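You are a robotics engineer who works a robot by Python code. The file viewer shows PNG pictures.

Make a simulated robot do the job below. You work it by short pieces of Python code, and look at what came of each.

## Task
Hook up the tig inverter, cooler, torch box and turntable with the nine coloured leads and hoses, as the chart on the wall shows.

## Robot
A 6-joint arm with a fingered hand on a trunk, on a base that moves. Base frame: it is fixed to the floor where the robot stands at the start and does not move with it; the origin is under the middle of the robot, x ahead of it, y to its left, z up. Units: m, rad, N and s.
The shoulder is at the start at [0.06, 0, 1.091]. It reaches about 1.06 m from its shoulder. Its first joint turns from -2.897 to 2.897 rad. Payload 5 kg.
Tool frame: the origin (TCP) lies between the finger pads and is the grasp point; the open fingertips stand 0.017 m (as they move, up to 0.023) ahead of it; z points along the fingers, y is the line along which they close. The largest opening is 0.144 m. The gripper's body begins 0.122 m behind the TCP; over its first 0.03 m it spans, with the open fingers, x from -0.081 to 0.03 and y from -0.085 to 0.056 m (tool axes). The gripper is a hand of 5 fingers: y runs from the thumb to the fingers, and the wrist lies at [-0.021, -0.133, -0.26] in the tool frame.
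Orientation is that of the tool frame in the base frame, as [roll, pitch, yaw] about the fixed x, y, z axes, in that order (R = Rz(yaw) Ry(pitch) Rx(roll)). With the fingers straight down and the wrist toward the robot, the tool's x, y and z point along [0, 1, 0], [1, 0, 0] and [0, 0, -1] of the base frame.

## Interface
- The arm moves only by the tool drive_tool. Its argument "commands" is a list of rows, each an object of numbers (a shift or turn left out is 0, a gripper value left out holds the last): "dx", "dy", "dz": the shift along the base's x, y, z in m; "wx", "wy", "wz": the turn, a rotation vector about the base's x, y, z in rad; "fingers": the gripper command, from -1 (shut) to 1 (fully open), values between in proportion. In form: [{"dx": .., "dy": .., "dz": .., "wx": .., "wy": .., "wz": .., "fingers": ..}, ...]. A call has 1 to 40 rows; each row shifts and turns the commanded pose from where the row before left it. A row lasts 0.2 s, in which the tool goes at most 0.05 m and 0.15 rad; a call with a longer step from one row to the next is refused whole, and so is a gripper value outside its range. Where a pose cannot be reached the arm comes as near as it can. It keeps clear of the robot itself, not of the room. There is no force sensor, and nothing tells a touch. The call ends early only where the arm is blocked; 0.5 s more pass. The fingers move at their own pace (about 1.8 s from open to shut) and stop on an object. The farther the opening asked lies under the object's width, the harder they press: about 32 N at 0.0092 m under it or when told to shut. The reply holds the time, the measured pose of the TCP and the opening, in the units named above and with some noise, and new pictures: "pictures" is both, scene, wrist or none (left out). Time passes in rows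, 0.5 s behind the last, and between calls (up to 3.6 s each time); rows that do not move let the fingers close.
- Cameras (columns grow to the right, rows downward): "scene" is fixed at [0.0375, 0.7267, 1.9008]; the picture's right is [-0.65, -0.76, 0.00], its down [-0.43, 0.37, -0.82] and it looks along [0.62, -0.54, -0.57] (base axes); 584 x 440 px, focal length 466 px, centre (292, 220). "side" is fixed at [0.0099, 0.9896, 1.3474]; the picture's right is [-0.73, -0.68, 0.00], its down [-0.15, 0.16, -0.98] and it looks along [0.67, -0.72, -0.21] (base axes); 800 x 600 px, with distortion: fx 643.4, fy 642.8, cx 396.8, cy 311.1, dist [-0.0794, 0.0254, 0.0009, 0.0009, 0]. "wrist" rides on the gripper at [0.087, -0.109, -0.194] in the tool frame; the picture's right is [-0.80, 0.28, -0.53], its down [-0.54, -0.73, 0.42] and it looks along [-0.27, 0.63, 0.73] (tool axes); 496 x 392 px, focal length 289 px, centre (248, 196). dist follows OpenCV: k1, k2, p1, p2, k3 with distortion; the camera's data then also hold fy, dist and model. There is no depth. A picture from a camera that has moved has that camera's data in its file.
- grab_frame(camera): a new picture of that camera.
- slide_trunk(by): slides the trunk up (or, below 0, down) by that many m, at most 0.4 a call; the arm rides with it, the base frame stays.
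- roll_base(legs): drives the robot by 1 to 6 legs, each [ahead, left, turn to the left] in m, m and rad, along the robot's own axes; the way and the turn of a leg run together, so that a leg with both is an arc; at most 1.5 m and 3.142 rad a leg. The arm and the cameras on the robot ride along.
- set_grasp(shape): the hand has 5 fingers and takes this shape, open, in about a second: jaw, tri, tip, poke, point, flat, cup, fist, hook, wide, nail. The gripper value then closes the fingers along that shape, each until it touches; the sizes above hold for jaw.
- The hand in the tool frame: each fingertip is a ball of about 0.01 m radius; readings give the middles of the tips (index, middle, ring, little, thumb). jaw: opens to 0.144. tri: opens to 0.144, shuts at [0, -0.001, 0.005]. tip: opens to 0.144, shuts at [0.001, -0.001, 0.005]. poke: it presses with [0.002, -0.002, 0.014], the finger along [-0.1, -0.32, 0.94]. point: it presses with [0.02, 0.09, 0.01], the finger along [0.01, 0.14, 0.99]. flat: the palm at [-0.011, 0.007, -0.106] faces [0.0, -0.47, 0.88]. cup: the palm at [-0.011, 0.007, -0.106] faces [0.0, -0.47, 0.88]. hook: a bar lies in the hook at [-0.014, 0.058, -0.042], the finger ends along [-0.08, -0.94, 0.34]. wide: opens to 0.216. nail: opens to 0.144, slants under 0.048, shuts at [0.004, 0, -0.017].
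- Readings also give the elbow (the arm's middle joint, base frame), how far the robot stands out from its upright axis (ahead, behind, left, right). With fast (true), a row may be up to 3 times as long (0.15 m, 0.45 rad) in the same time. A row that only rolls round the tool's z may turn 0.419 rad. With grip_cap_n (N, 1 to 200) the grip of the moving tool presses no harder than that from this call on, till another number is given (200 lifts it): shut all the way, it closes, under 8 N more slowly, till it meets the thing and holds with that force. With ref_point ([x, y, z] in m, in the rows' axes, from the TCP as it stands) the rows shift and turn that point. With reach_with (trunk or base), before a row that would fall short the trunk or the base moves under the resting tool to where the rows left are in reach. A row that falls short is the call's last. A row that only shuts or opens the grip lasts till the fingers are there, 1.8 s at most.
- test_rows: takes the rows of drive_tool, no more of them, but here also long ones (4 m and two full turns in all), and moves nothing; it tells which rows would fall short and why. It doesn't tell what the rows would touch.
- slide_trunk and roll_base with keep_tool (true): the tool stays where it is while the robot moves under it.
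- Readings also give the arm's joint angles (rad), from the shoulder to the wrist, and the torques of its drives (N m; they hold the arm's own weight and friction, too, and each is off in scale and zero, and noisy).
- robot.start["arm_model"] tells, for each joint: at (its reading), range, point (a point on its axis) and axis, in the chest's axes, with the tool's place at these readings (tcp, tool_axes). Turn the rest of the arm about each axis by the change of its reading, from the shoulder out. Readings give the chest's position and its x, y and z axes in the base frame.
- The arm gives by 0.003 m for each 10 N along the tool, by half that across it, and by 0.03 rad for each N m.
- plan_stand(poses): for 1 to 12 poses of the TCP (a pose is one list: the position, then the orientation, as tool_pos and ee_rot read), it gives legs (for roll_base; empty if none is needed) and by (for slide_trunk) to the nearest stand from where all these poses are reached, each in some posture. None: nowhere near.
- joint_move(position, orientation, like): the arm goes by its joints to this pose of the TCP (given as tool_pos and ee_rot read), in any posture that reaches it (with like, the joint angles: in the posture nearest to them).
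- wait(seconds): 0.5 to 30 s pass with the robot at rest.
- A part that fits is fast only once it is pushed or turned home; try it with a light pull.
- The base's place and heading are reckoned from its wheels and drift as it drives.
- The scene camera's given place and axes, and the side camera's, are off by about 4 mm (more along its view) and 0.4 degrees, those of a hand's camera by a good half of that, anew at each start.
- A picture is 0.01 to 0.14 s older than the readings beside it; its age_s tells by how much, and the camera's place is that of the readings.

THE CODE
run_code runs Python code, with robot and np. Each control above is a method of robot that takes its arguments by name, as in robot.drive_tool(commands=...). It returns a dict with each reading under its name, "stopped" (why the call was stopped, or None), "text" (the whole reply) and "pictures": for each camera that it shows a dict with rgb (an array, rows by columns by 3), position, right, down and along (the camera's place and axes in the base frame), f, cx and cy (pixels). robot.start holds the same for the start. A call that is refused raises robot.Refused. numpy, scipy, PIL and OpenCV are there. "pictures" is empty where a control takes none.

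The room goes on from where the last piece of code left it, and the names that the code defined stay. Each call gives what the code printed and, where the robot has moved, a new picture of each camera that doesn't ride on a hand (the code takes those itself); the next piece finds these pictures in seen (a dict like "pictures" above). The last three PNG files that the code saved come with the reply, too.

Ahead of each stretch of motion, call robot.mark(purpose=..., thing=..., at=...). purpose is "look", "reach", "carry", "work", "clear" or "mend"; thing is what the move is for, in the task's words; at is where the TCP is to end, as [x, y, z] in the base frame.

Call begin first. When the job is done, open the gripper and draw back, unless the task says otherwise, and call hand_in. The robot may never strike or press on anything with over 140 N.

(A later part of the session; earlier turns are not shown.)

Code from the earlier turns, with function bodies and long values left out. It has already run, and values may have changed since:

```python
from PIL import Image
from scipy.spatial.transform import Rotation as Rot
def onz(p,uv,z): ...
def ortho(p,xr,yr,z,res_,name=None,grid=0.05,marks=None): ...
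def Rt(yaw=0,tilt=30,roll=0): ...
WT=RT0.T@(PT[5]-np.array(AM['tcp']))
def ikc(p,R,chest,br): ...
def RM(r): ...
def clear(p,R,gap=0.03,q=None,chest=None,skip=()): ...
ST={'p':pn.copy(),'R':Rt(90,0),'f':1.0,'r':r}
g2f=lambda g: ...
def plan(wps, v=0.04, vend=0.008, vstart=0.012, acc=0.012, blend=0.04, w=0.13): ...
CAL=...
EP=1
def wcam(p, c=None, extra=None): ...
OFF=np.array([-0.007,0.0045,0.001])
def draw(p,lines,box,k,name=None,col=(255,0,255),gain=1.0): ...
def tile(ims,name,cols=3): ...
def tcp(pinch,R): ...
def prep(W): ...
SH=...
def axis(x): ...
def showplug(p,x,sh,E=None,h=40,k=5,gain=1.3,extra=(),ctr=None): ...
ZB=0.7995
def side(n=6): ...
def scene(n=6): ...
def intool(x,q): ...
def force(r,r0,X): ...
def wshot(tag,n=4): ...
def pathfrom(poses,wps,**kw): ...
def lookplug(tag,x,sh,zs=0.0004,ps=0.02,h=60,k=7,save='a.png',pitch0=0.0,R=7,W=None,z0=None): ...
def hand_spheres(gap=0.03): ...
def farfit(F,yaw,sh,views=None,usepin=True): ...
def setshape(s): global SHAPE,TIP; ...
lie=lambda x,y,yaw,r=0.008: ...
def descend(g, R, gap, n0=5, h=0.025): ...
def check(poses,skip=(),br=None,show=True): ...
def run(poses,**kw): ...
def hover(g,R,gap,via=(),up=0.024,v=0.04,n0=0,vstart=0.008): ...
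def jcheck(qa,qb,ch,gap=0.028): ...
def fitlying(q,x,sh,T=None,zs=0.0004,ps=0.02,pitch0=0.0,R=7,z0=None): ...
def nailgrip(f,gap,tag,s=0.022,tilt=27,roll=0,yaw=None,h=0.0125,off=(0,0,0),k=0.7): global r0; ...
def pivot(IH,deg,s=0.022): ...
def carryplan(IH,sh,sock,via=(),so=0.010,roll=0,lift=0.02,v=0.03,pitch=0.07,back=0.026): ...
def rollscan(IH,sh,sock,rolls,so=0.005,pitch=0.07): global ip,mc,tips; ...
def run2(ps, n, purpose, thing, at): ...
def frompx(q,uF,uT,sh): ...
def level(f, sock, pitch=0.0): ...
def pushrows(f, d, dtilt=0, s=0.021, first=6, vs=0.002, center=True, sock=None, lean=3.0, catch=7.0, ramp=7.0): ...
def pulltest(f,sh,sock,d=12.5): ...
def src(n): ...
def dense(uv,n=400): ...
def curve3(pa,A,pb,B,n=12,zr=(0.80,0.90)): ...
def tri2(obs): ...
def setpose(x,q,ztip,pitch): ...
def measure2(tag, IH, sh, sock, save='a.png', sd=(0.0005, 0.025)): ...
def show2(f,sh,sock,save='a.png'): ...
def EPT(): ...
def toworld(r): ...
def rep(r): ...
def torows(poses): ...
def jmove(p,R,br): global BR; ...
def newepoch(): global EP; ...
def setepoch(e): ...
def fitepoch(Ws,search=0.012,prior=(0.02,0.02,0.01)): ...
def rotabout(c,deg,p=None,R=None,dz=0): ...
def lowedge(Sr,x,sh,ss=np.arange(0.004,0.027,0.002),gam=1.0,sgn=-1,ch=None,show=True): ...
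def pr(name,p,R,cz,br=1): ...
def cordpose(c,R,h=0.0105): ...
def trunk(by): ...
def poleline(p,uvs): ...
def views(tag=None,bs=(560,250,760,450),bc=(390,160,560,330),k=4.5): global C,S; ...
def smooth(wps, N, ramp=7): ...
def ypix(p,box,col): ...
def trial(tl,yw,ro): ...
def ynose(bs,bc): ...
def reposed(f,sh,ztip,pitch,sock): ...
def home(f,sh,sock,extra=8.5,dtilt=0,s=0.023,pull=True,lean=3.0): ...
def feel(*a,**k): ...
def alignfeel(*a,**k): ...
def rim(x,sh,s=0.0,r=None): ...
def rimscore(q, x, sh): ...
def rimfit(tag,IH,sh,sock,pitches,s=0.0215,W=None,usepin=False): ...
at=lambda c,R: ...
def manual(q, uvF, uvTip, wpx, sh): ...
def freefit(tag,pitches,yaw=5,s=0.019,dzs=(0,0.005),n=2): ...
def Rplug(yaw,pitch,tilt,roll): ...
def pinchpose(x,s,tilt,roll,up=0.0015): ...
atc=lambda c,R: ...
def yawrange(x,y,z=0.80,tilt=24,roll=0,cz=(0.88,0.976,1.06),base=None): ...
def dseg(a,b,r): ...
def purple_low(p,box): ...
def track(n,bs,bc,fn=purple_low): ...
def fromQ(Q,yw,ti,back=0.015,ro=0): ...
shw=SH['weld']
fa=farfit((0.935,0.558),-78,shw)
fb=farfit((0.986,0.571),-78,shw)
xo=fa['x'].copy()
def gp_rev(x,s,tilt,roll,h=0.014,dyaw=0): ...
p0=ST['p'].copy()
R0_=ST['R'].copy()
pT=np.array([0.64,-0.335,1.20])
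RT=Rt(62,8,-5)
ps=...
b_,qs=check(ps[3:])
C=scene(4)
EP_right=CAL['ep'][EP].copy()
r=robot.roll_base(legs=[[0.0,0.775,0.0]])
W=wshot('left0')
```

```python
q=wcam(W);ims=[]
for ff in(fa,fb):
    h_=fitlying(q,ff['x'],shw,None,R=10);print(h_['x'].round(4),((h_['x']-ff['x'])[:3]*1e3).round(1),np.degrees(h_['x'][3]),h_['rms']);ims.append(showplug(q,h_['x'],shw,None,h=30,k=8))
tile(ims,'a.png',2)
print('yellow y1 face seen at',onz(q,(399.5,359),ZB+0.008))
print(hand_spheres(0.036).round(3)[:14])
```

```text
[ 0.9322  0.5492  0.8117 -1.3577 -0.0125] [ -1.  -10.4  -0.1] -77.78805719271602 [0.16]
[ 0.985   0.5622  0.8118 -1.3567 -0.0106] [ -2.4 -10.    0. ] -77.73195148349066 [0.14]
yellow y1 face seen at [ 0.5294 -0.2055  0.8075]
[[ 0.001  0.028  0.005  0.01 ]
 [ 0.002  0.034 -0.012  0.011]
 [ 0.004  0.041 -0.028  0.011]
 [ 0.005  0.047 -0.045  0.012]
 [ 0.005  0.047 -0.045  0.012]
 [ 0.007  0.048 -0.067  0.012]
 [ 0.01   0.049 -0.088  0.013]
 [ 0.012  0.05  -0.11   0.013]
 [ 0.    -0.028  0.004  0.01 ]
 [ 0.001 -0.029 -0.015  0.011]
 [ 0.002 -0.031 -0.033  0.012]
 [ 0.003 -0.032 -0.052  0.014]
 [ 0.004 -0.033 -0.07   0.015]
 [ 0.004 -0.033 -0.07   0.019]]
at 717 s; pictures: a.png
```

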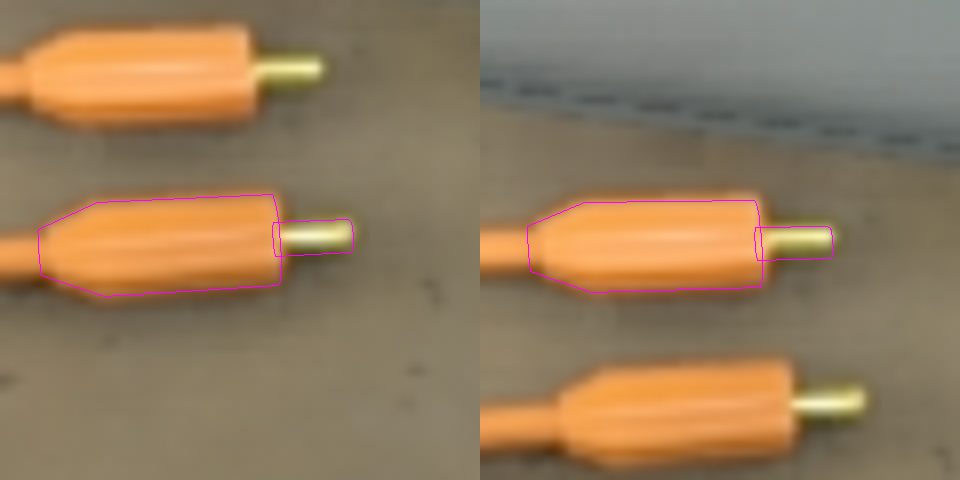

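```python
setepoch(CAL['ep'][EP]+[0.0015,0.011,0])
print(ST['p'],ST['r']['chest position'])
xo=np.r_[0.9335,0.560,ZB+0.012,np.radians(-78),0]
g,R=gp_rev(xo,0.028,0,0);gap=0.034
ps=plan([(np.array([0.84,0.55,1.02]),Rt(92,3,-3),0.04),(g+[-0.008,0,0.075],R,gap),(g+[0,0,0.032],R,gap,0.012)],v=0.045,vstart=0.01,vend=0.005,blend=0.06)
b_,qs=check(ps,skip=('bench',));print(len(ps));check([(g,R,g2f(gap))],skip=('bench',))
print(robot.test_rows(commands=torows(ps))['text'][:100])
```

```text
[0.6311 0.428  1.2003] [0.0399, 0.3271, 0.976]
rows 17 clear (0.0303, 'wall', 35, 16) J4 -0.82..-0.31 J5 0.92..1.32 J6 -0.15..0.51 elbow 0.69..1.53 maxstep 0.11
17
rows 1 clear (0.0303, 'wall', 35, 0) J4 -0.29..-0.29 J5 0.84..0.84 J6 -0.10..-0.10 elbow 0.75..0.75 maxstep 0.00
every row is in reach
fingertips at the last pose, as now bent (base frame): [[1.006, 0.594, 0.844],
at 717 s; pictures: scene, side
```

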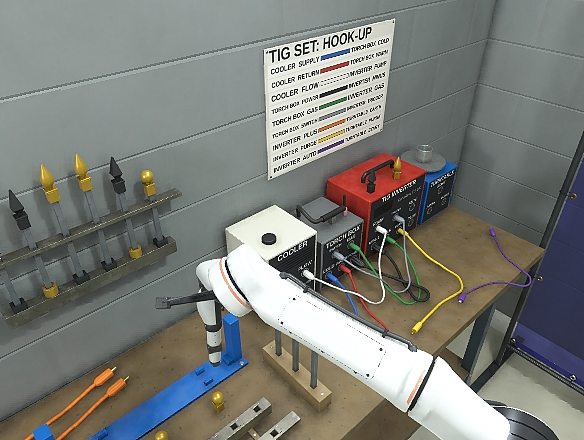

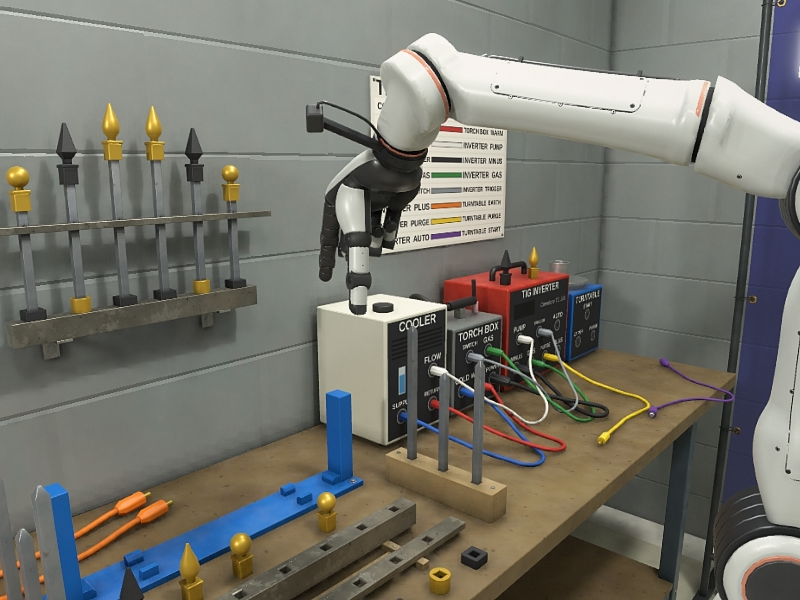

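```python
robot.mark(purpose='reach',thing='orange lead behind the fence jig',at=[round(float(v),3) for v in g])
r=run(ps)
f=lookplug('oA_h',xo,shw,h=80,k=5)
Image.fromarray(f['W']['rgb']).resize((992,784),Image.BICUBIC).save('b.png')
print(f['T'])
```

```text
t 720.9 pos [0.9266, 0.5833, 0.846] err mm [-1.2 -3.6 -3.5] rot err [-0.001 -0.001  0.004] gap 0.0354 stopped None
plug [ 0.9337  0.5596  0.8115 -1.3525 -0.0041] yaw -77.5 moved [ 0.2 -0.4 -0. ] [0.11] arm err [-0.6 -4.3 -2.2]
[[0.9525 0.5883 0.8414]
 [0.8998 0.5768 0.8435]]
at 721 s; pictures: scene, side, a.png, b.png
```

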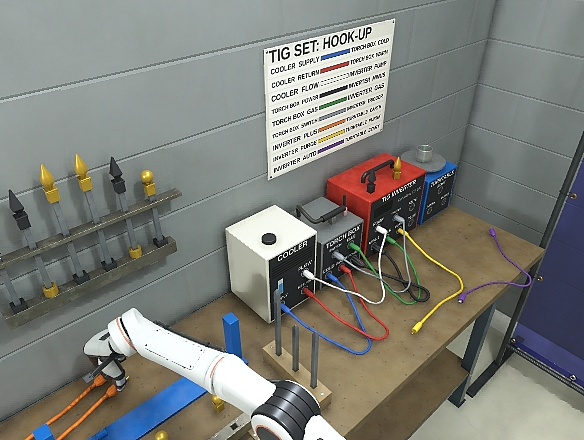

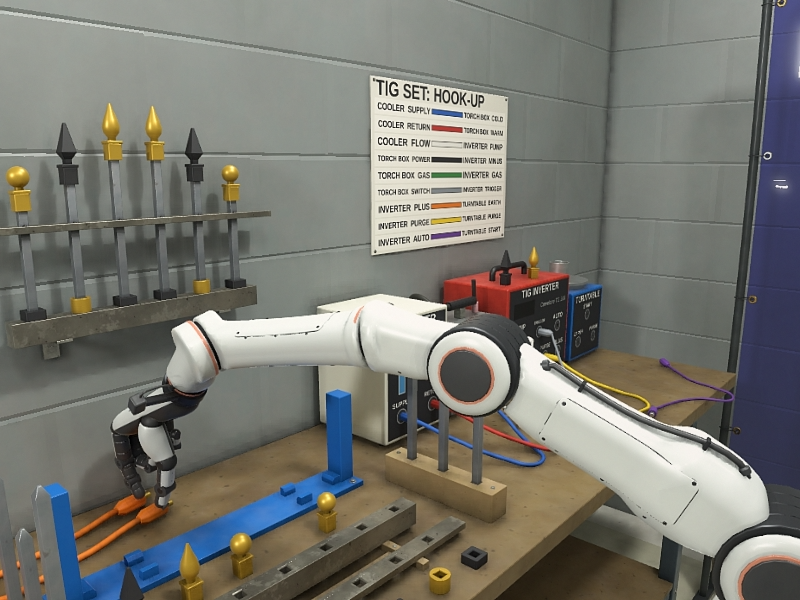

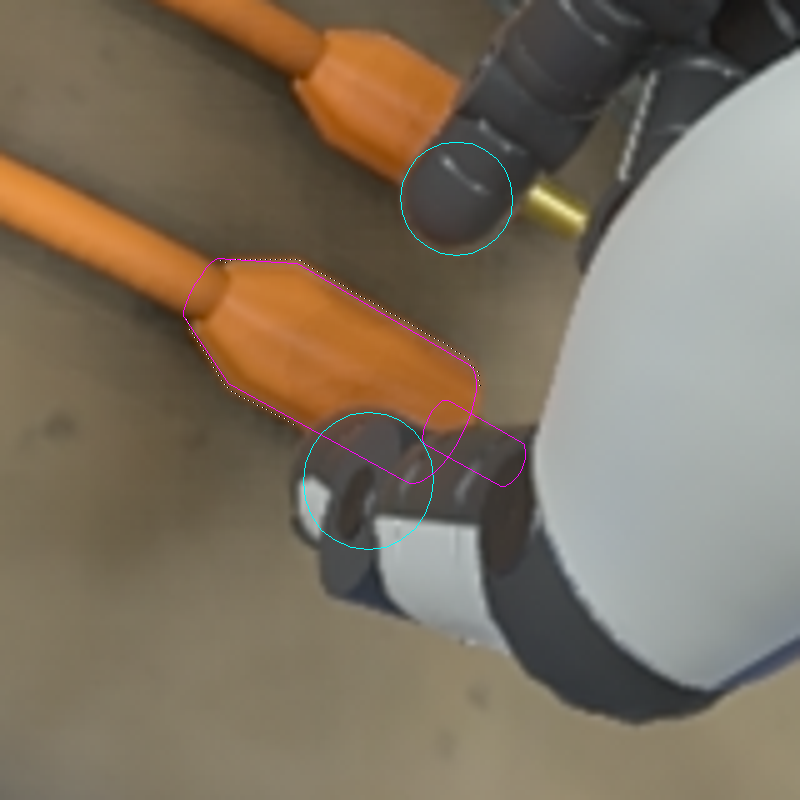

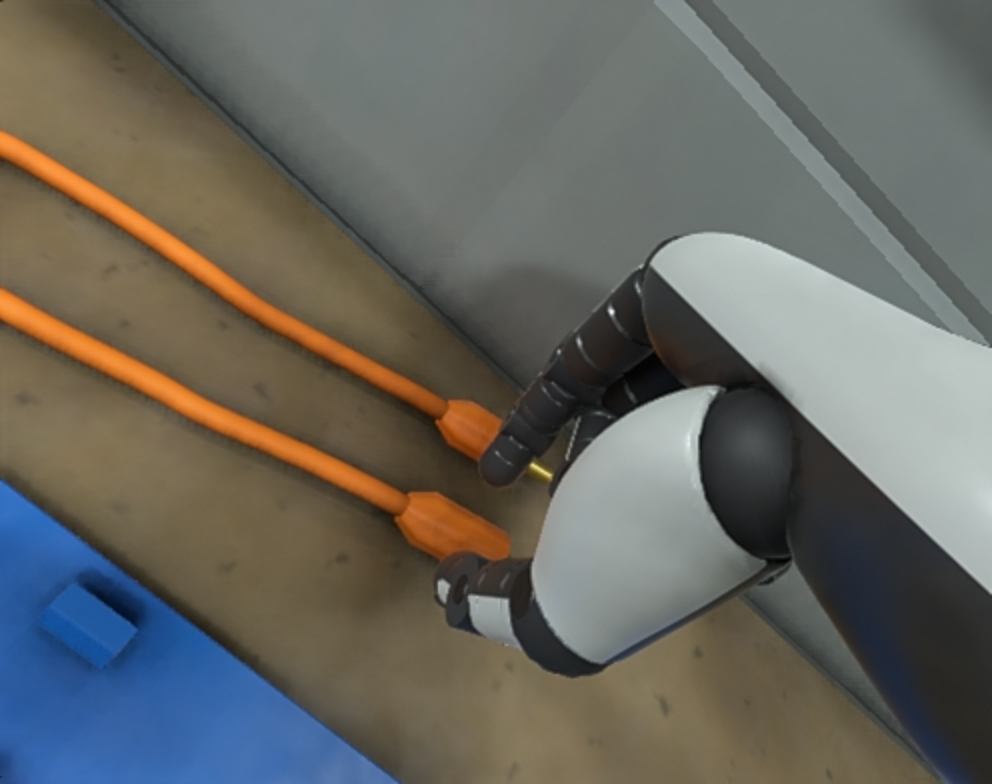

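```python
g,R=gp_rev(f['x'],0.026,0,0,h=0.0125);g=g-f['err']*0.75
ps=plan([(g+[0,0,0.02],R,gap,0.01),(g,R,gap,0.006)],v=0.01,vstart=0.006,vend=0.003,blend=0.006)
r0=ST['r'];r=run(ps+[(g,R,-1.0)],grip_cap_n=8)
print(np.array(r['fingertips'])[[0,4]].tolist(),force(r,r0,g)[0])
fg=lookplug('oA_g',f['x'],shw,h=55,k=7,zs=0.0007,ps=0.015);print((fg['T'][:,2]-ZB)*1e3);IHo=intool(fg['x'],fg['q']);print(IHo)
```

```text
t 723.8 pos [0.9269, 0.5865, 0.8173] err mm [-1.7 -1.2 -0.4] rot err [-0.001  0.     0.004] gap 0.0248 stopped None
[[0.0008, 0.0205, 0.0058], [0.0014, -0.0219, 0.003]] [0.7 0.3 0.4]
plug [ 0.9345  0.5597  0.8115 -1.3556 -0.0003] yaw -77.7 moved [0.8 0.1 0. ] [0.1] arm err [-1.3 -2.3  1.7]
[14.0006 16.8186]
(array([-0.0267,  0.0014,  0.0079]), array([-1.    , -0.0057,  0.0033]))
at 724 s; pictures: scene, side, a.png
```

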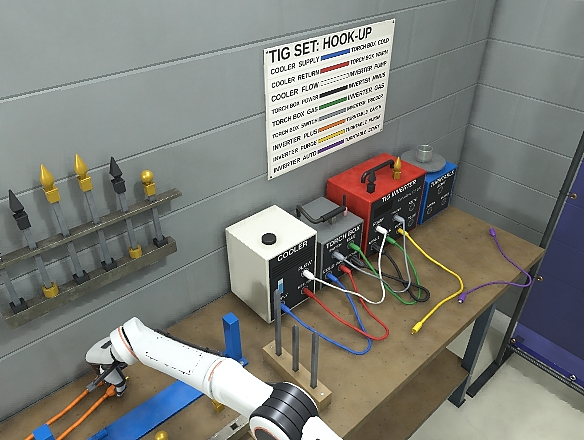

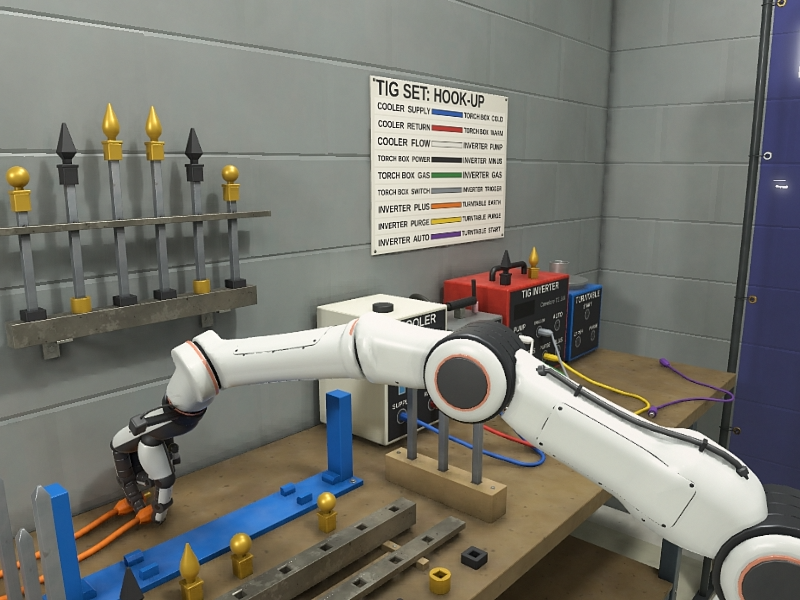

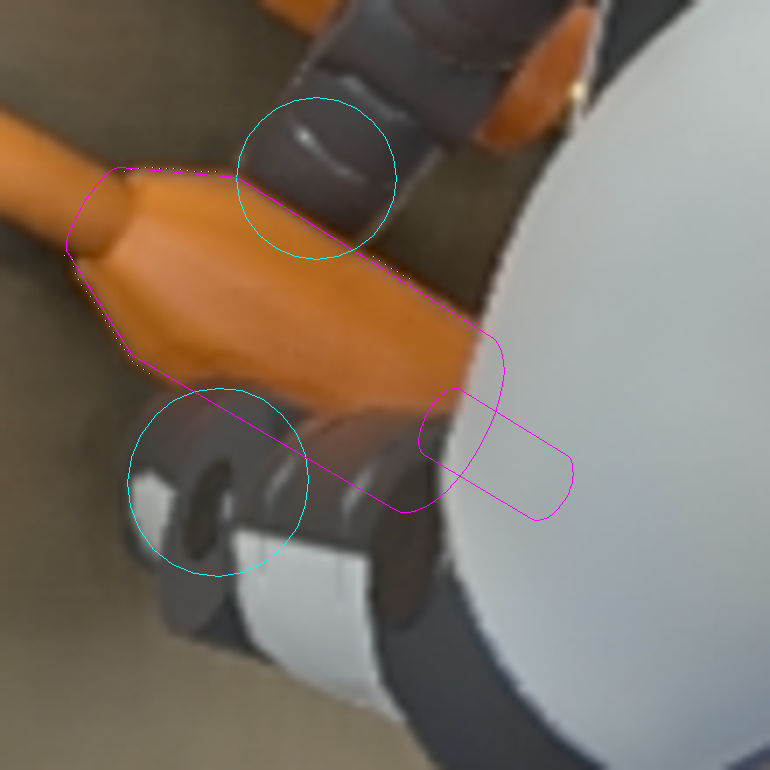

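```python
g2_=g-[0,0,0.0038]
r0=ST['r'];r=run([(g,R,g2f(0.029)),(g-[0,0,0.002],R,g2f(0.029)),(g2_,R,g2f(0.029)),(g2_,R,-1.0)],grip_cap_n=8)
print(np.array(r['fingertips'])[[0,4]].tolist(),force(r,r0,g)[0])
fg=lookplug('oA_g2',fg['x'],shw,h=55,k=7,zs=0.0007,ps=0.015);print((fg['T'][:,2]-ZB)*1e3);IHo=intool(fg['x'],fg['q']);print(IHo)
```

```text
t 725.9 pos [0.929, 0.5866, 0.8172] err mm [ 0.4 -1.1  3.3] rot err [-0.001 -0.002  0.004] gap 0.0286 stopped None
[[0.0009, 0.0203, 0.0045], [0.0014, -0.0219, 0.003]] [-1.2 -0.5  5.9]
plug [ 0.9354  0.5598  0.8115 -1.3444  0.    ] yaw -77.0 moved [0.9 0.1 0. ] [0.12] arm err [ 0.6 -2.9  2.8]
[12.7337 14.122 ]
(array([-0.0258,  0.0006,  0.0052]), array([-1.    ,  0.0049,  0.0022]))
at 726 s; pictures: scene, side, a.png
```

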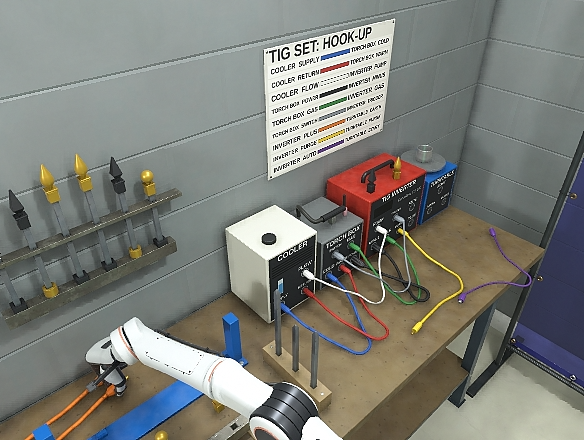

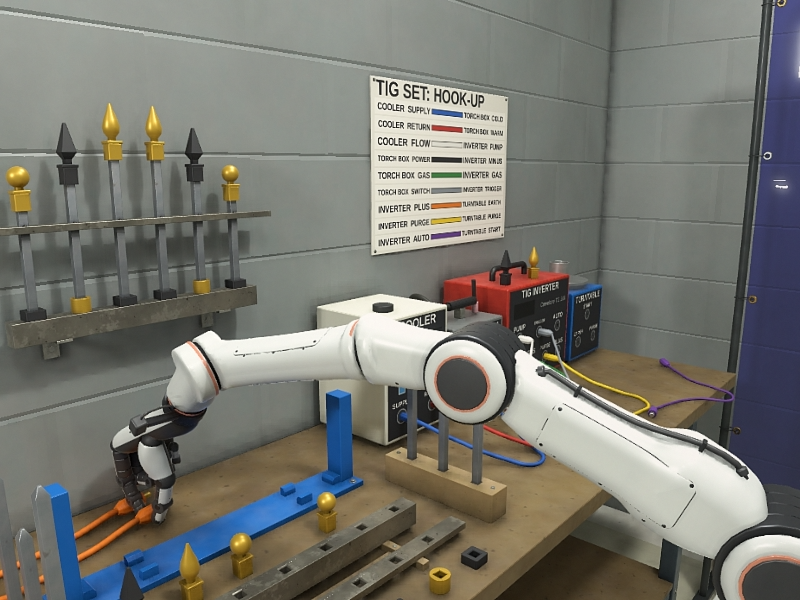

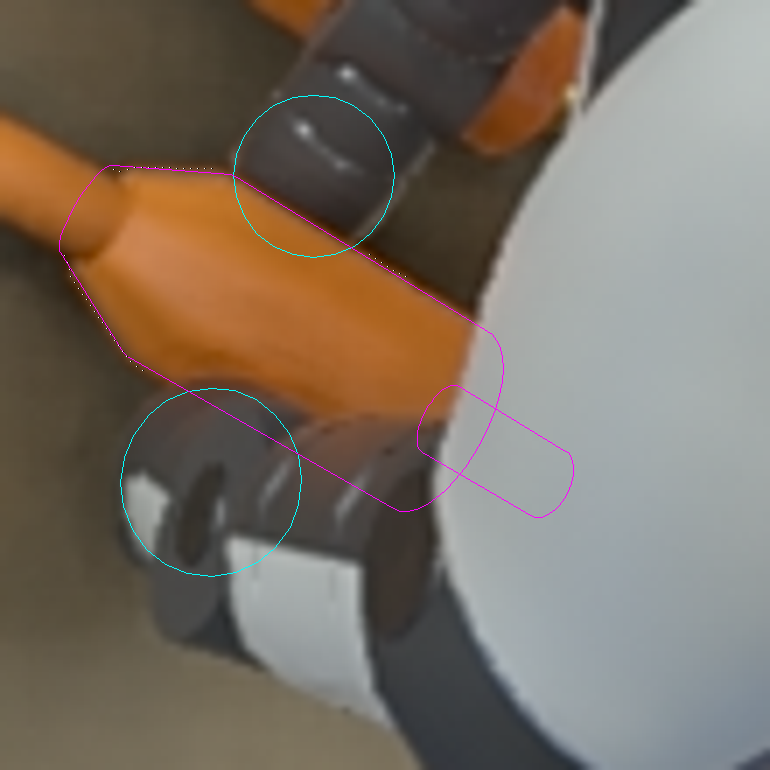

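```python
cz=(0.976,1.08,1.175)
for p in((0.88,0.60,1.05),(0.87,0.58,1.25),(0.86,0.56,1.42),(0.80,0.50,1.55),(0.60,0.46,1.56),(0.46,0.42,1.56)):
    for yw,ti,ro in((102,-20,-15),(120,-30,-20),(140,-40,-15),(160,-50,-5),(180,-55,0),(150,-55,-15)):
        pr('o',np.array(p),Rt(yw,ti,ro),cz)
    print()
```

```text
o        [0.88 0.6  1.05] [102. -20. -15.] el 1.01 J4 -0.97 J5 0.92 J6  0.28   | el 1.22 J4 -1.12 J5 0.73 J6  0.60   | el 1.31 J4 -1.33 J5 0.62 J6  0.92  
o        [0.88 0.6  1.05] [120. -30. -20.] el 1.30 J4 -1.05 J5 0.52 J6  0.37   | el 1.45 J4 -1.51 J5 0.41 J6  0.92   | el 1.52 J4 -2.00 J5 0.43 J6  1.43  
o        [0.88 0.6  1.05] [140. -40. -15.] el 1.38 J4 -0.59 J5 0.28 J6 -0.27   | el 1.52 J4 -1.69 J5 0.14 J6  0.92   | el 1.59 J4 -2.65 J5 0.26 J6  1.83  
o        [0.88 0.6  1.05] [160. -50.  -5.] el 1.40 J4  0.36 J5 0.30 J6 -1.58   | el 1.54 J4  1.44 J5 0.12 J6 -2.59   | el 1.60 J4  2.53 J5 0.24 J6  2.54  
o        [0.88 0.6  1.05] [ 0. 30.  0.] el 1.37 J4  0.88 J5 0.61 J6 -2.55   | el 1.52 J4  1.31 J5 0.52 J6 -2.98   | el 1.57 J4  1.68 J5 0.53 J6  2.89  
o        [0.88 0.6  1.05] [150. -55. -15.] el 1.56 J4 -2.24 J5 0.16 J6  1.23   | el 1.66 J4 -2.88 J5 0.37 J6  1.77 ! | el 1.70 J4 -3.05 J5 0.57 J6  1.85 !

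o        [0.87 0.58 1.25] [102. -20. -15.] none                                 | el 0.79 J4 -0.90 J5 1.12 J6  0.02   | el 1.11 J4 -0.97 J5 0.87 J6  0.31  
o        [0.87 0.58 1.25] [120. -30. -20.] el 0.74 J4 -0.71 J5 0.99 J6 -0.34   | el 1.16 J4 -0.81 J5 0.67 J6 -0.00   | el 1.38 J4 -1.06 J5 0.48 J6  0.39  
o        [0.87 0.58 1.25] [140. -40. -15.] el 0.87 J4 -0.37 J5 0.83 J6 -0.82   | el 1.24 J4 -0.36 J5 0.50 J6 -0.62   | el 1.45 J4 -0.53 J5 0.25 J6 -0.31  
o        [0.87 0.58 1.25] [160. -50.  -5.] el 0.89 J4 -0.03 J5 0.87 J6 -1.47   | el 1.25 J4  0.16 J5 0.53 J6 -1.50   | el 1.46 J4  0.47 J5 0.29 J6 -1.71  
o        [0.87 0.58 1.25] [ 0. 30.  0.] el 0.85 J4  0.34 J5 1.05 J6 -2.14   | el 1.23 J4  0.61 J5 0.78 J6 -2.33   | el 1.43 J4  0.92 J5 0.63 J6 -2.61  
o        [0.87 0.58 1.25] [150. -55. -15.] el 1.18 J4 -0.34 J5 0.45 J6 -0.85   | el 1.46 J4 -0.66 J5 0.17 J6 -0.38   | el 1.62 J4 -2.47 J5 0.15 J6  1.45  

o        [0.86 0.56 1.42] [102. -20. -15.] none                                 | none                                 | el 0.45 J4 -0.89 J5 1.38 J6 -0.24  
o        [0.86 0.56 1.42] [120. -30. -20.] none                                 | none                                 | el 0.99 J4 -0.70 J5 0.84 J6 -0.24  
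o        [0.86 0.56 1.42] [140. -40. -15.] none                                 | el 0.55 J4 -0.39 J5 1.10 J6 -0.97   | el 1.08 J4 -0.31 J5 0.69 J6 -0.80  
o        [0.86 0.56 1.42] [160. -50.  -5.] none                                 | el 0.57 J4 -0.12 J5 1.14 J6 -1.53   | el 1.09 J4  0.07 J5 0.74 J6 -1.52  
o        [0.86 0.56 1.42] [ 0. 30.  0.] none                                 | el 0.50 J4  0.19 J5 1.32 J6 -2.09   | el 1.05 J4  0.45 J5 0.96 J6 -2.23  
o        [0.86 0.56 1.42] [150. -55. -15.] none                                 | el 1.01 J4 -0.27 J5 0.64 J6 -1.02   | el 1.34 J4 -0.29 J5 0.34 J6 -0.85  

o        [0.8  0.5  1.55] [102. -20. -15.] none                                 | none                                 | none                                
o        [0.8  0.5  1.55] [120. -30. -20.] none                                 | none                                 | el 0.75 J4 -0.62 J5 1.16 J6 -0.57  
o        [0.8  0.5  1.55] [140. -40. -15.] none                                 | none                                 | el 0.85 J4 -0.29 J5 1.06 J6 -1.04  
o        [0.8  0.5  1.55] [160. -50.  -5.] none                                 | none                                 | el 0.85 J4 -0.03 J5 1.13 J6 -1.62  
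o        [0.8  0.5  1.55] [ 0. 30.  0.] none                                 | none                                 | el 0.78 J4  0.27 J5 1.34 J6 -2.20  
o        [0.8  0.5  1.55] [150. -55. -15.] none                                 | el 0.63 J4 -0.27 J5 1.07 J6 -1.28   | el 1.19 J4 -0.14 J5 0.67 J6 -1.17  

o        [0.6  0.46 1.56] [102. -20. -15.] none                                 | el 0.36 J4 -1.18 J5 2.02 J6 -0.74   | el 1.17 J4 -0.97 J5 1.51 J6 -0.29  
o        [0.6  0.46 1.56] [120. -30. -20.] none                                 | el 0.93 J4 -0.79 J5 1.46 J6 -0.67   | el 1.41 J4 -0.73 J5 1.14 J6 -0.44  
o        [0.6  0.46 1.56] [140. -40. -15.] none                                 | el 1.00 J4 -0.45 J5 1.36 J6 -1.10   | el 1.46 J4 -0.35 J5 1.04 J6 -0.97  
o        [0.6  0.46 1.56] [160. -50.  -5.] none                                 | el 1.00 J4 -0.16 J5 1.43 J6 -1.65   | el 1.46 J4 -0.02 J5 1.11 J6 -1.62  
o        [0.6  0.46 1.56] [ 0. 30.  0.] none                                 | el 0.98 J4  0.18 J5 1.62 J6 -2.22   | el 1.44 J4  0.34 J5 1.35 J6 -2.30  
o        [0.6  0.46 1.56] [150. -55. -15.] el 0.59 J4 -0.48 J5 1.48 J6 -1.37   | el 1.30 J4 -0.33 J5 1.02 J6 -1.19   | el 1.68 J4 -0.27 J5 0.74 J6 -1.09  

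o        [0.46 0.42 1.56] [102. -20. -15.] none                                 | el 0.95 J4 -1.28 J5 1.98 J6 -0.58   | el 1.45 J4 -1.15 J5 1.68 J6 -0.28  
o        [0.46 0.42 1.56] [120. -30. -20.] none                                 | el 1.21 J4 -0.98 J5 1.60 J6 -0.64   | el 1.64 J4 -0.92 J5 1.35 J6 -0.43  
o        [0.46 0.42 1.56] [140. -40. -15.] el 0.32 J4 -0.82 J5 2.10 J6 -1.44   | el 1.26 J4 -0.53 J5 1.47 J6 -1.10   | el 1.67 J4 -0.45 J5 1.21 J6 -0.98  
o        [0.46 0.42 1.56] [160. -50.  -5.] el 0.32 J4 -0.45 J5 2.16 J6 -1.89   | el 1.26 J4 -0.15 J5 1.55 J6 -1.73   | el 1.67 J4 -0.03 J5 1.29 J6 -1.71  
o        [0.46 0.42 1.56] [ 0. 30.  0.] el 0.25 J4  0.01 J5 2.35 J6 -2.33   | el 1.25 J4  0.25 J5 1.85 J6 -2.42   | el 1.66 J4  0.36 J5 1.65 J6 -2.50  
o        [0.46 0.42 1.56] [150. -55. -15.] el 0.93 J4 -0.58 J5 1.53 J6 -1.34   | el 1.49 J4 -0.48 J5 1.18 J6 -1.18   | el 1.86 J4 -0.43 J5 0.96 J6 -1.07
at 726 s; pictures: none, as the robot has not moved
```

```python
p0=ST['p'].copy()
ps=plan([(p0+[0,0,0.03],None,None,0.01),(np.array([0.91,0.60,0.96]),Rt(108,-12,-5)),(np.array([0.895,0.60,1.12]),Rt(120,-30,-14))],v=0.03,vstart=0.005,vend=0.006,acc=0.007)
b_,qs=check(ps[2:],skip=('bench',));print(len(ps))
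chs=np.array(ST['r']['chest position'])
for dz in(0,0.05,0.1,0.15,0.2):print(clear(ps[-1][0]+[0,0,dz]-OFF,ps[-1][1],0.024,None,None,('bench',)),end=' ')
robot.mark(purpose='carry',thing='orange lead to the bench in front of the inverter',at=[0.72,-0.60,0.82])
r=run(ps,grip_cap_n=200);print(np.array(r['fingertips'])[[0,4]].tolist())
W=wshot('oA_l1');Image.fromarray(W['rgb']).resize((992,784),Image.BICUBIC).save('a.png')
```

```text
rows 13 clear (0.0037, 'sample', 35, 7) J4 -0.75..-0.30 J5 0.87..0.95 J6 -0.21..-0.12 elbow 0.71..0.88 maxstep 0.06
15
(0.0272, 'sample', 35) (0.0272, 'sample', 35) (0.0272, 'sample', 35) (0.0272, 'sample', 35) (0.0272, 'sample', 35) t 729.3 pos [0.8935, 0.5987, 1.1174] err mm [-1.5 -1.3 -2.6] rot err [ 0.003 -0.     0.002] gap 0.0229 stopped None
[[0.0048, 0.0193, 0.0051], [0.0039, -0.0176, 0.0036]]
at 729 s; pictures: scene, side, a.png
```

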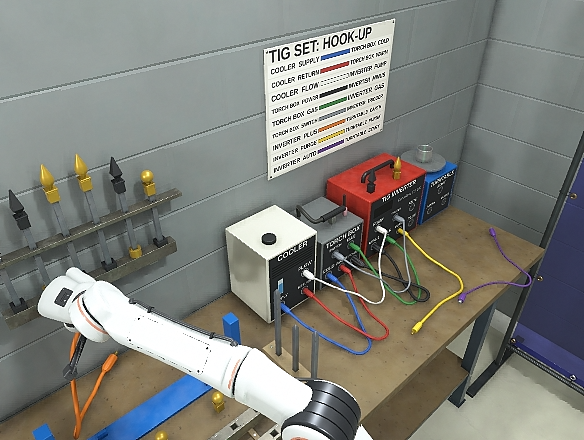

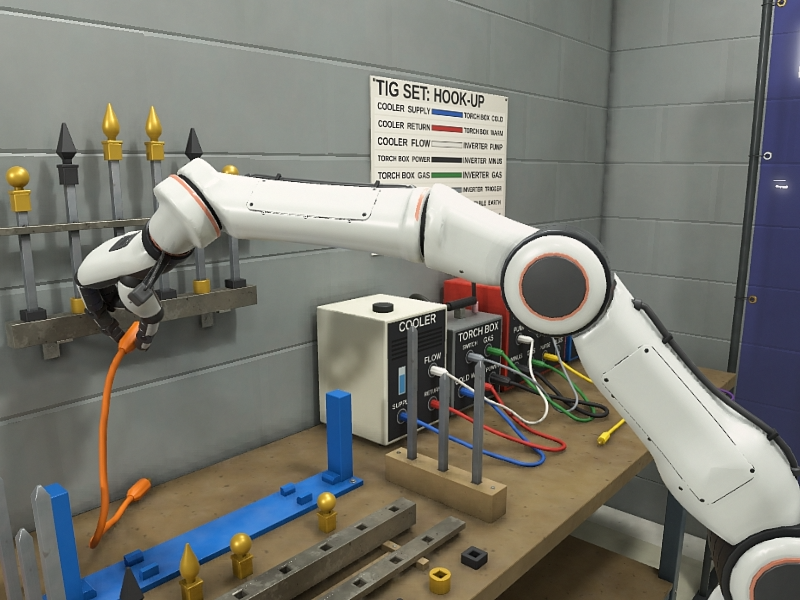

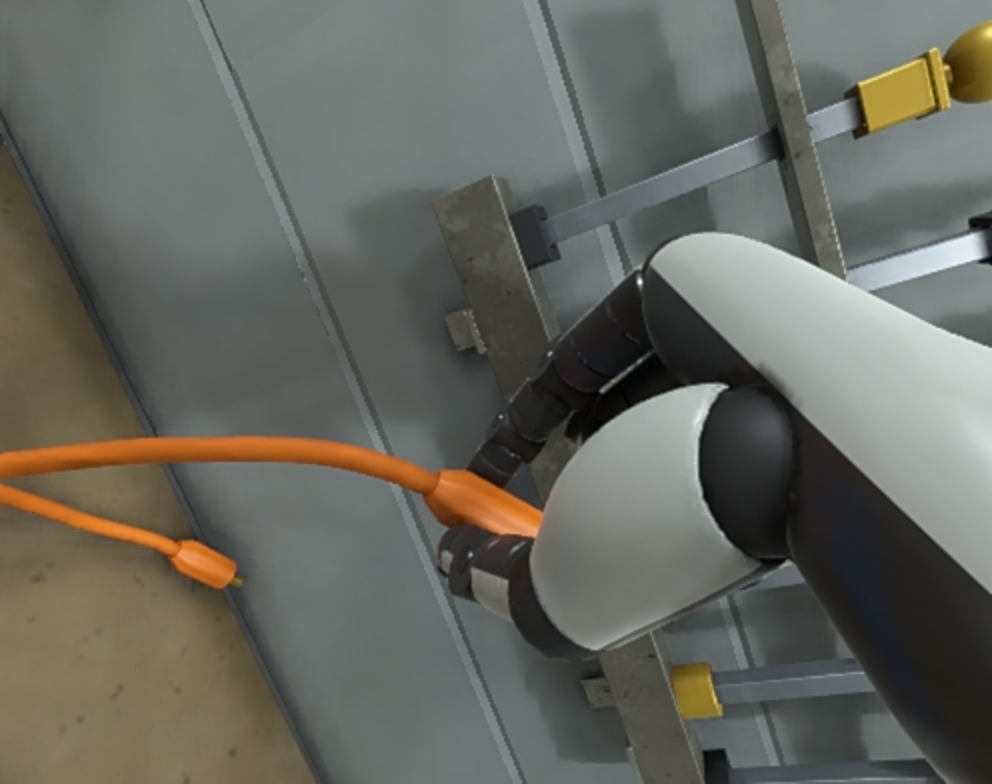

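```python
r=trunk(0.198)
ST['p']=np.array(r['tool_pos'])
ps=plan([(np.array([0.895,0.575,1.39]),Rt(138,-42,-14),None,0.015),(np.array([0.885,0.55,1.45]),Rt(148,-50,-13),None,0.01),(np.array([0.865,0.52,1.55]),Rt(152,-58,-13),None,0.02)],v=0.02,vstart=0.004,vend=0.004,acc=0.005,w=0.08)
b_,qs=check(ps);print(len(ps));print(robot.test_rows(commands=torows(ps))['text'][:100])
W=wshot('oA_l2');Image.fromarray(W['rgb']).resize((992,784),Image.BICUBIC).save('a.png')
```

```text
t 732.3 pos [0.8949, 0.5991, 1.3139] err mm [-0.1 -0.9 -4.1] rot err [0.002 0.002 0.002] gap 0.0231 stopped None
chest [0.0427, 0.3272, 1.1712] [-0.422, 0.595, 0.0, 0.897, -0.745, 0.862, -0.209]
rows 21 clear (0.028, 'sample', 35, 0) J4 -0.74..-0.16 J5 0.65..0.84 J6 -1.25..-0.22 elbow 0.90..1.01 maxstep 0.09
21
every row is in reach
fingertips at the last pose, as now bent (base frame): [[0.875, 0.529, 1.55], 
frames differ [28. 18. 19.  3.  0.]
at 733 s; pictures: scene, side, a.png
```

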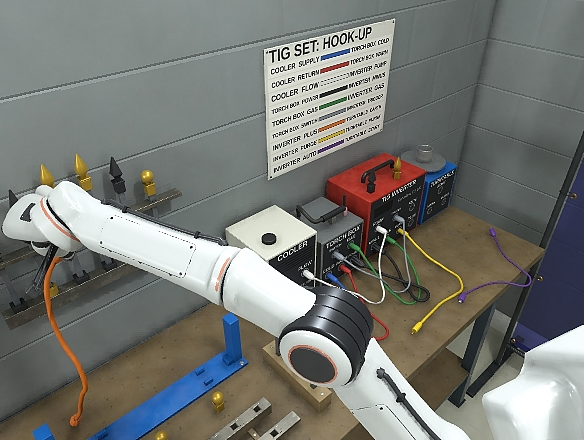

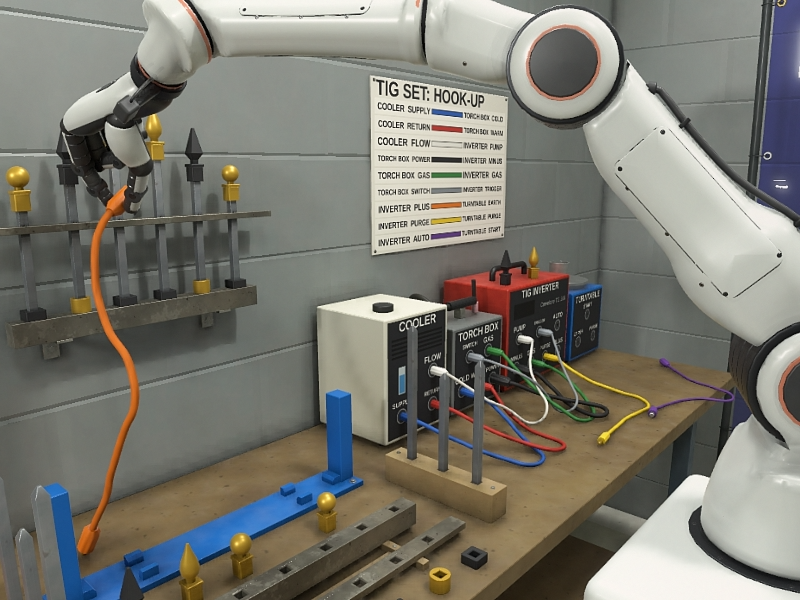

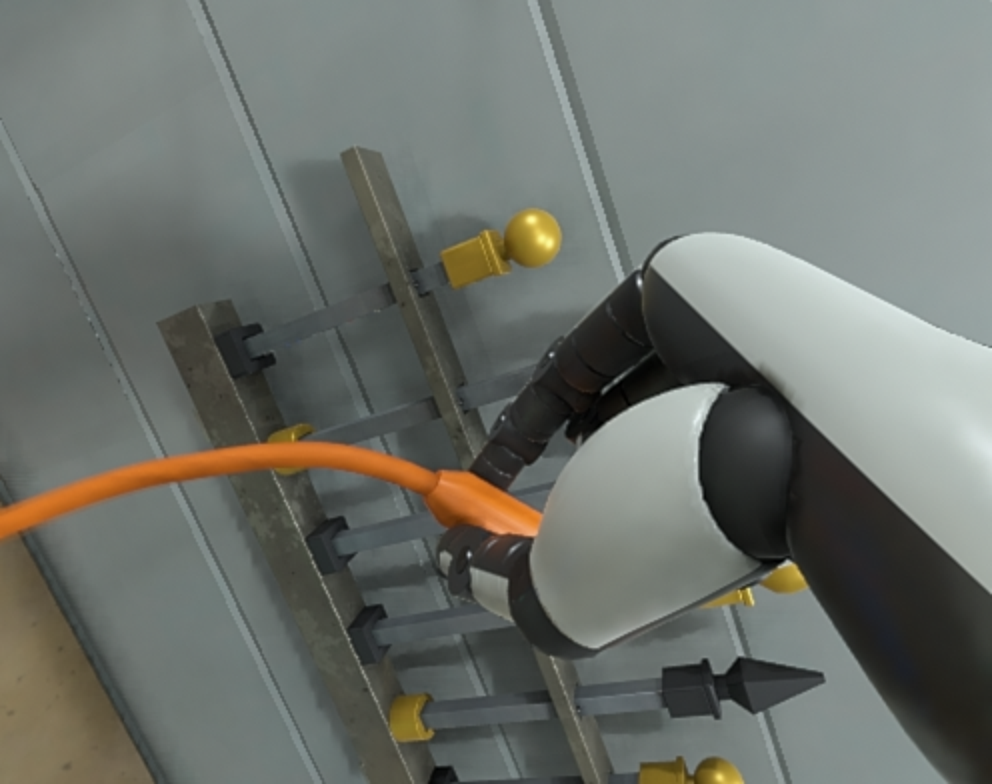

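```python
S=side(2);C=scene(2)
tile([draw(S,[],(55,515,115,575),10),draw(C,[],(45,380,105,440),10)],'a.png',2)
def orange_low(p,box,n=9):
    im=p['rgb'].astype(float)[box[1]:box[3],box[0]:box[2]];m=(im[...,0]>150)&(im[...,0]-im[...,2]>95)&(im[...,1]<0.68*im[...,0])&(im[...,1]>0.3*im[...,0])
    ys,xs=np.nonzero(m)
    if len(ys)<5:return None
    y1=ys.max();k=ys>y1-n;return np.array([xs[k].mean()+box[0]+.5,ys[k].mean()+box[1]+.5])
print(track(4,(60,480,160,600),(40,360,130,440),orange_low).round(3))
```

```text
[[  0.909   0.703   0.811  83.354 547.78   73.435 420.304]
 [  0.909   0.703   0.811  83.354 547.78   73.562 420.312]
 [  0.909   0.703   0.812  83.357 547.738  73.457 420.435]
 [  0.909   0.703   0.812  83.364 547.735  73.457 420.435]]
at 733 s; pictures: a.png
```

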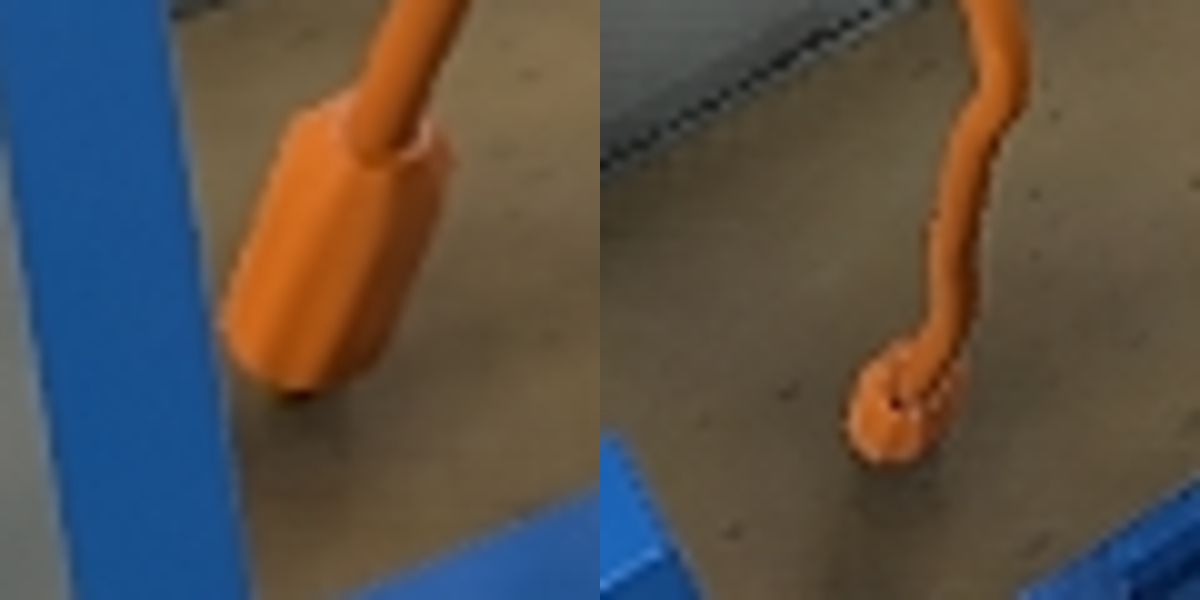

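```python
ps=plan([(np.array([0.895,0.625,1.375]),Rt(128,-38,-14),None,0.012),(np.array([0.89,0.60,1.44]),Rt(140,-48,-14),None,0.014),(np.array([0.86,0.53,1.53]),Rt(152,-58,-13),None,0.018)],v=0.02,vstart=0.004,vend=0.004,acc=0.004,w=0.08)
b_,qs=check(ps);print(len(ps))
assert b_[0]>0.02
r=run(ps)
T_=track(8,(60,330,260,560),(40,280,200,440),orange_low);print(T_.round(3));print(T_.mean(0))
```

```text
rows 20 clear (0.0278, 'sample', 35, 0) J4 -0.77..-0.18 J5 0.65..0.91 J6 -1.19..-0.21 elbow 0.77..1.01 maxstep 0.08
20
t 737.7 pos [0.8595, 0.531, 1.5308] err mm [-0.5  1.   0.8] rot err [-0.     0.001 -0.001] gap 0.0227 stopped None
[[  0.85    0.545   0.945 192.29  443.935 131.784 366.903]
 [  0.865   0.565   0.957 182.033 440.09  116.032 363.5  ]
 [  0.867   0.581   0.957 161.706 440.023 115.119 367.595]
 [  0.847   0.547   0.944 185.057 443.708 136.143 368.661]
 [  0.846   0.535   0.95  203.371 440.759 133.167 363.697]
 [  0.867   0.561   0.956 181.152 438.759 118.6   362.64 ]
 [  0.864   0.575   0.955 167.136 440.93  118.    367.735]
 [  0.847   0.55    0.947 184.216 443.103 134.087 368.69 ]]
[  0.8567   0.5573   0.9513 182.1199 441.4134 125.3664 366.1777]
at 741 s; pictures: scene, side
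```

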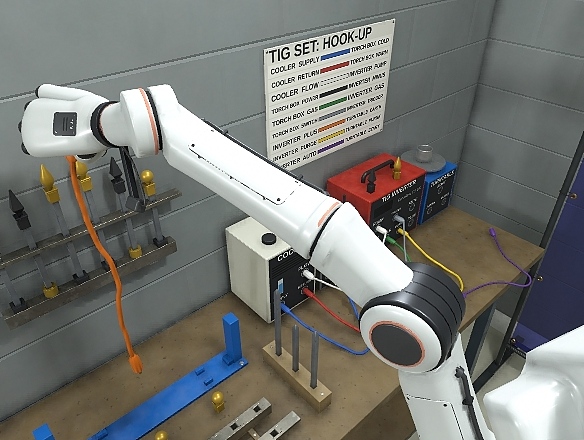

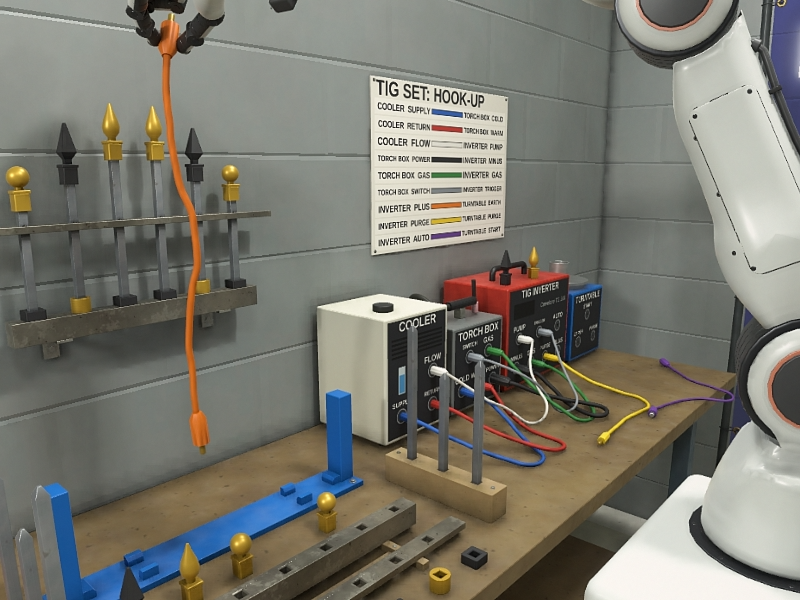

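```python
def wristof(p,R): return np.array(p)+R@WT
for p,o in (((0.43,0.40,1.55),(152,-58,-13)),((0.43,0.42,1.55),(152,-45,-5)),((0.44,0.45,1.55),(140,-45,0)),((0.44,0.36,1.55),(150,-40,0)),((0.44,0.45,1.55),(125,-45,0))):
    R_=Rt(*o);q_=ikc(np.array(p),R_,np.array(ST['r']['chest position']),1);print(p,o,wristof(p,R_).round(2),None if q_ is None else q_.round(2))
print(ST['r']['joint angles'])
ch=np.array([0.05,-0.43,1.17])
for p,o in (((0.75,-0.76,1.42),(150,-50,-10)),((0.75,-0.76,1.42),(130,-50,-10)),((0.75,-0.76,1.42),(170,-50,0)),((0.62,-0.74,1.3),(150,-45,0)),((0.56,-0.70,1.15),(150,-35,0)),((0.62,-0.62,0.95),(160,-20,0)),((0.72,-0.60,0.82),(160,0,0)),((0.72,-0.60,0.82),(170,0,0)),((0.72,-0.60,0.82),(140,0,0))):
    R_=Rt(*o);s=''
    for cz in(1.17,1.07,0.976):
        ch[2]=cz;q_=ikc(np.array(p),R_,ch,1);s+=' | '+('none' if q_ is None else str(q_[[1,3,4,5,6]].round(2)))
    print(p,o,wristof(p,R_).round(2),s)
```

```text
(0.43, 0.4, 1.55) (152, -58, -13) [0.17 0.35 1.67] [-0.38 -0.91  0.    1.92 -0.36  0.99 -1.21]
(0.43, 0.42, 1.55) (152, -45, -5) [0.21 0.37 1.74] [-0.35 -0.7   0.    1.65 -0.37  1.36 -1.35]
(0.44, 0.45, 1.55) (140, -45, 0) [0.22 0.46 1.75] [-0.81 -0.53  0.    1.54 -1.05  1.59 -0.91]
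(0.44, 0.36, 1.55) (150, -40, 0) [0.24 0.32 1.76] [ 0.05 -0.59  0.    1.52 -0.17  1.61 -1.75]
(0.44, 0.45, 1.55) (125, -45, 0) [0.23 0.51 1.75] [-0.95 -0.42  0.    1.47 -1.41  1.85 -0.73]
[-0.284, 0.286, 0.0, 0.995, -0.176, 0.661, -1.197]
(0.75, -0.76, 1.42) (150, -50, -10) [ 0.51 -0.81  1.58]  | [ 0.31  1.15  0.67  1.38 -2.61] | [ 0.47  0.67  0.5   1.6  -2.4 ] | none
(0.75, -0.76, 1.42) (130, -50, -10) [ 0.51 -0.72  1.58]  | [ 0.13  1.39  0.64  0.87 -2.18] | [ 0.23  1.01  0.39  1.11 -1.99] | none
(0.75, -0.76, 1.42) (170, -50, 0) [ 0.54 -0.86  1.6 ]  | [ 0.6   0.66  0.38  1.92 -2.93] | none | none
(0.62, -0.74, 1.3) (150, -45, 0) [ 0.41 -0.77  1.5 ]  | [ 0.01  1.72  0.6   1.34 -2.86] | [ 0.02  1.46  0.46  1.52 -2.72] | [ 0.12  1.11  0.33  1.73 -2.61]
(0.56, -0.7, 1.15) (150, -35, 0) [ 0.38 -0.75  1.38]  | [-0.02  2.05  0.64  1.24 -2.96] | [-0.09  1.87  0.48  1.42 -2.81] | [-0.09  1.65  0.35  1.61 -2.7 ]
(0.62, -0.62, 0.95) (160, -20, 0) [ 0.51 -0.72  1.2 ]  | [ 0.44  1.95  0.69  1.07 -2.94] | [ 0.27  1.89  0.52  1.23 -2.79] | [ 0.17  1.78  0.38  1.41 -2.68]
(0.72, -0.6, 0.82) (160, 0, 0) [ 0.69 -0.73  1.08]  | [ 1.03  1.26  0.38  1.28 -2.49] | [ 0.86  1.29  0.3   1.41 -2.44] | [ 0.74  1.25  0.2   1.57 -2.39]
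(0.72, -0.6, 0.82) (170, 0, 0) [ 0.72 -0.74  1.08]  | [ 1.09  1.14  0.25  1.43 -2.61] | [ 0.92  1.17  0.18  1.57 -2.58] | [ 0.81  1.13  0.09  1.74 -2.55]
(0.72, -0.6, 0.82) (140, 0, 0) [ 0.65 -0.72  1.08]  | [ 0.92  1.48  0.66  0.97 -2.29] | [ 0.74  1.51  0.53  1.09 -2.17] | [ 0.61  1.47  0.4   1.23 -2.08]
at 741 s; pictures: none, as the robot has not moved
```

```python
ps=smooth([(np.array([0.72,0.45,1.555]),Rt(150,-54,-10)),(np.array([0.45,0.37,1.55]),Rt(148,-40,0))],20)
def smooth2(wps,N,ramp=7):
    # as smooth, with the orientation interpolated too
    ps=[(ST['p'].copy(),ST['R'].copy(),ST['f'])]+plan(wps,v=0.002,vstart=0.002,vend=0.002,blend=0.08,w=0.01)
    v=np.convolve(np.ones(N-ramp+1),np.ones(ramp));s=np.cumsum(v)/v.sum()*(len(ps)-1);out=[]
    for a in s:
        i=min(int(a),len(ps)-2);t=a-i;dR=Rot.from_rotvec(Rot.from_matrix(ps[i+1][1]@ps[i][1].T).as_rotvec()*t).as_matrix();out.append((ps[i][0]*(1-t)+ps[i+1][0]*t,dR@ps[i][1],ps[i][2]))
    return out
ps=smooth2([(np.array([0.72,0.45,1.555]),Rt(150,-54,-10)),(np.array([0.45,0.37,1.55]),Rt(148,-40,0))],20)
b_,qs=check(ps);print(qs[:,1].min(),robot.test_rows(commands=torows(ps))['text'][:100])
assert b_[0]>0.03
r=run(ps)
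S=side(1);C=scene(1)
```

```text
rows 20 clear (0.1166, 'sample', 0, 0) J4 -0.26..-0.14 J5 0.65..1.56 J6 -1.61..-1.20 elbow 1.02..1.51 maxstep 0.09
-0.5733659963275968 every row is in reach
fingertips at the last pose, as now bent (base frame): [[0.46, 0.377, 1.548], 
t 749.6 pos [0.4479, 0.3692, 1.5526] err mm [-2.1 -0.8  2.6] rot err [0.005 0.004 0.003] gap 0.0227 stopped None
at 750 s; pictures: scene, side
```

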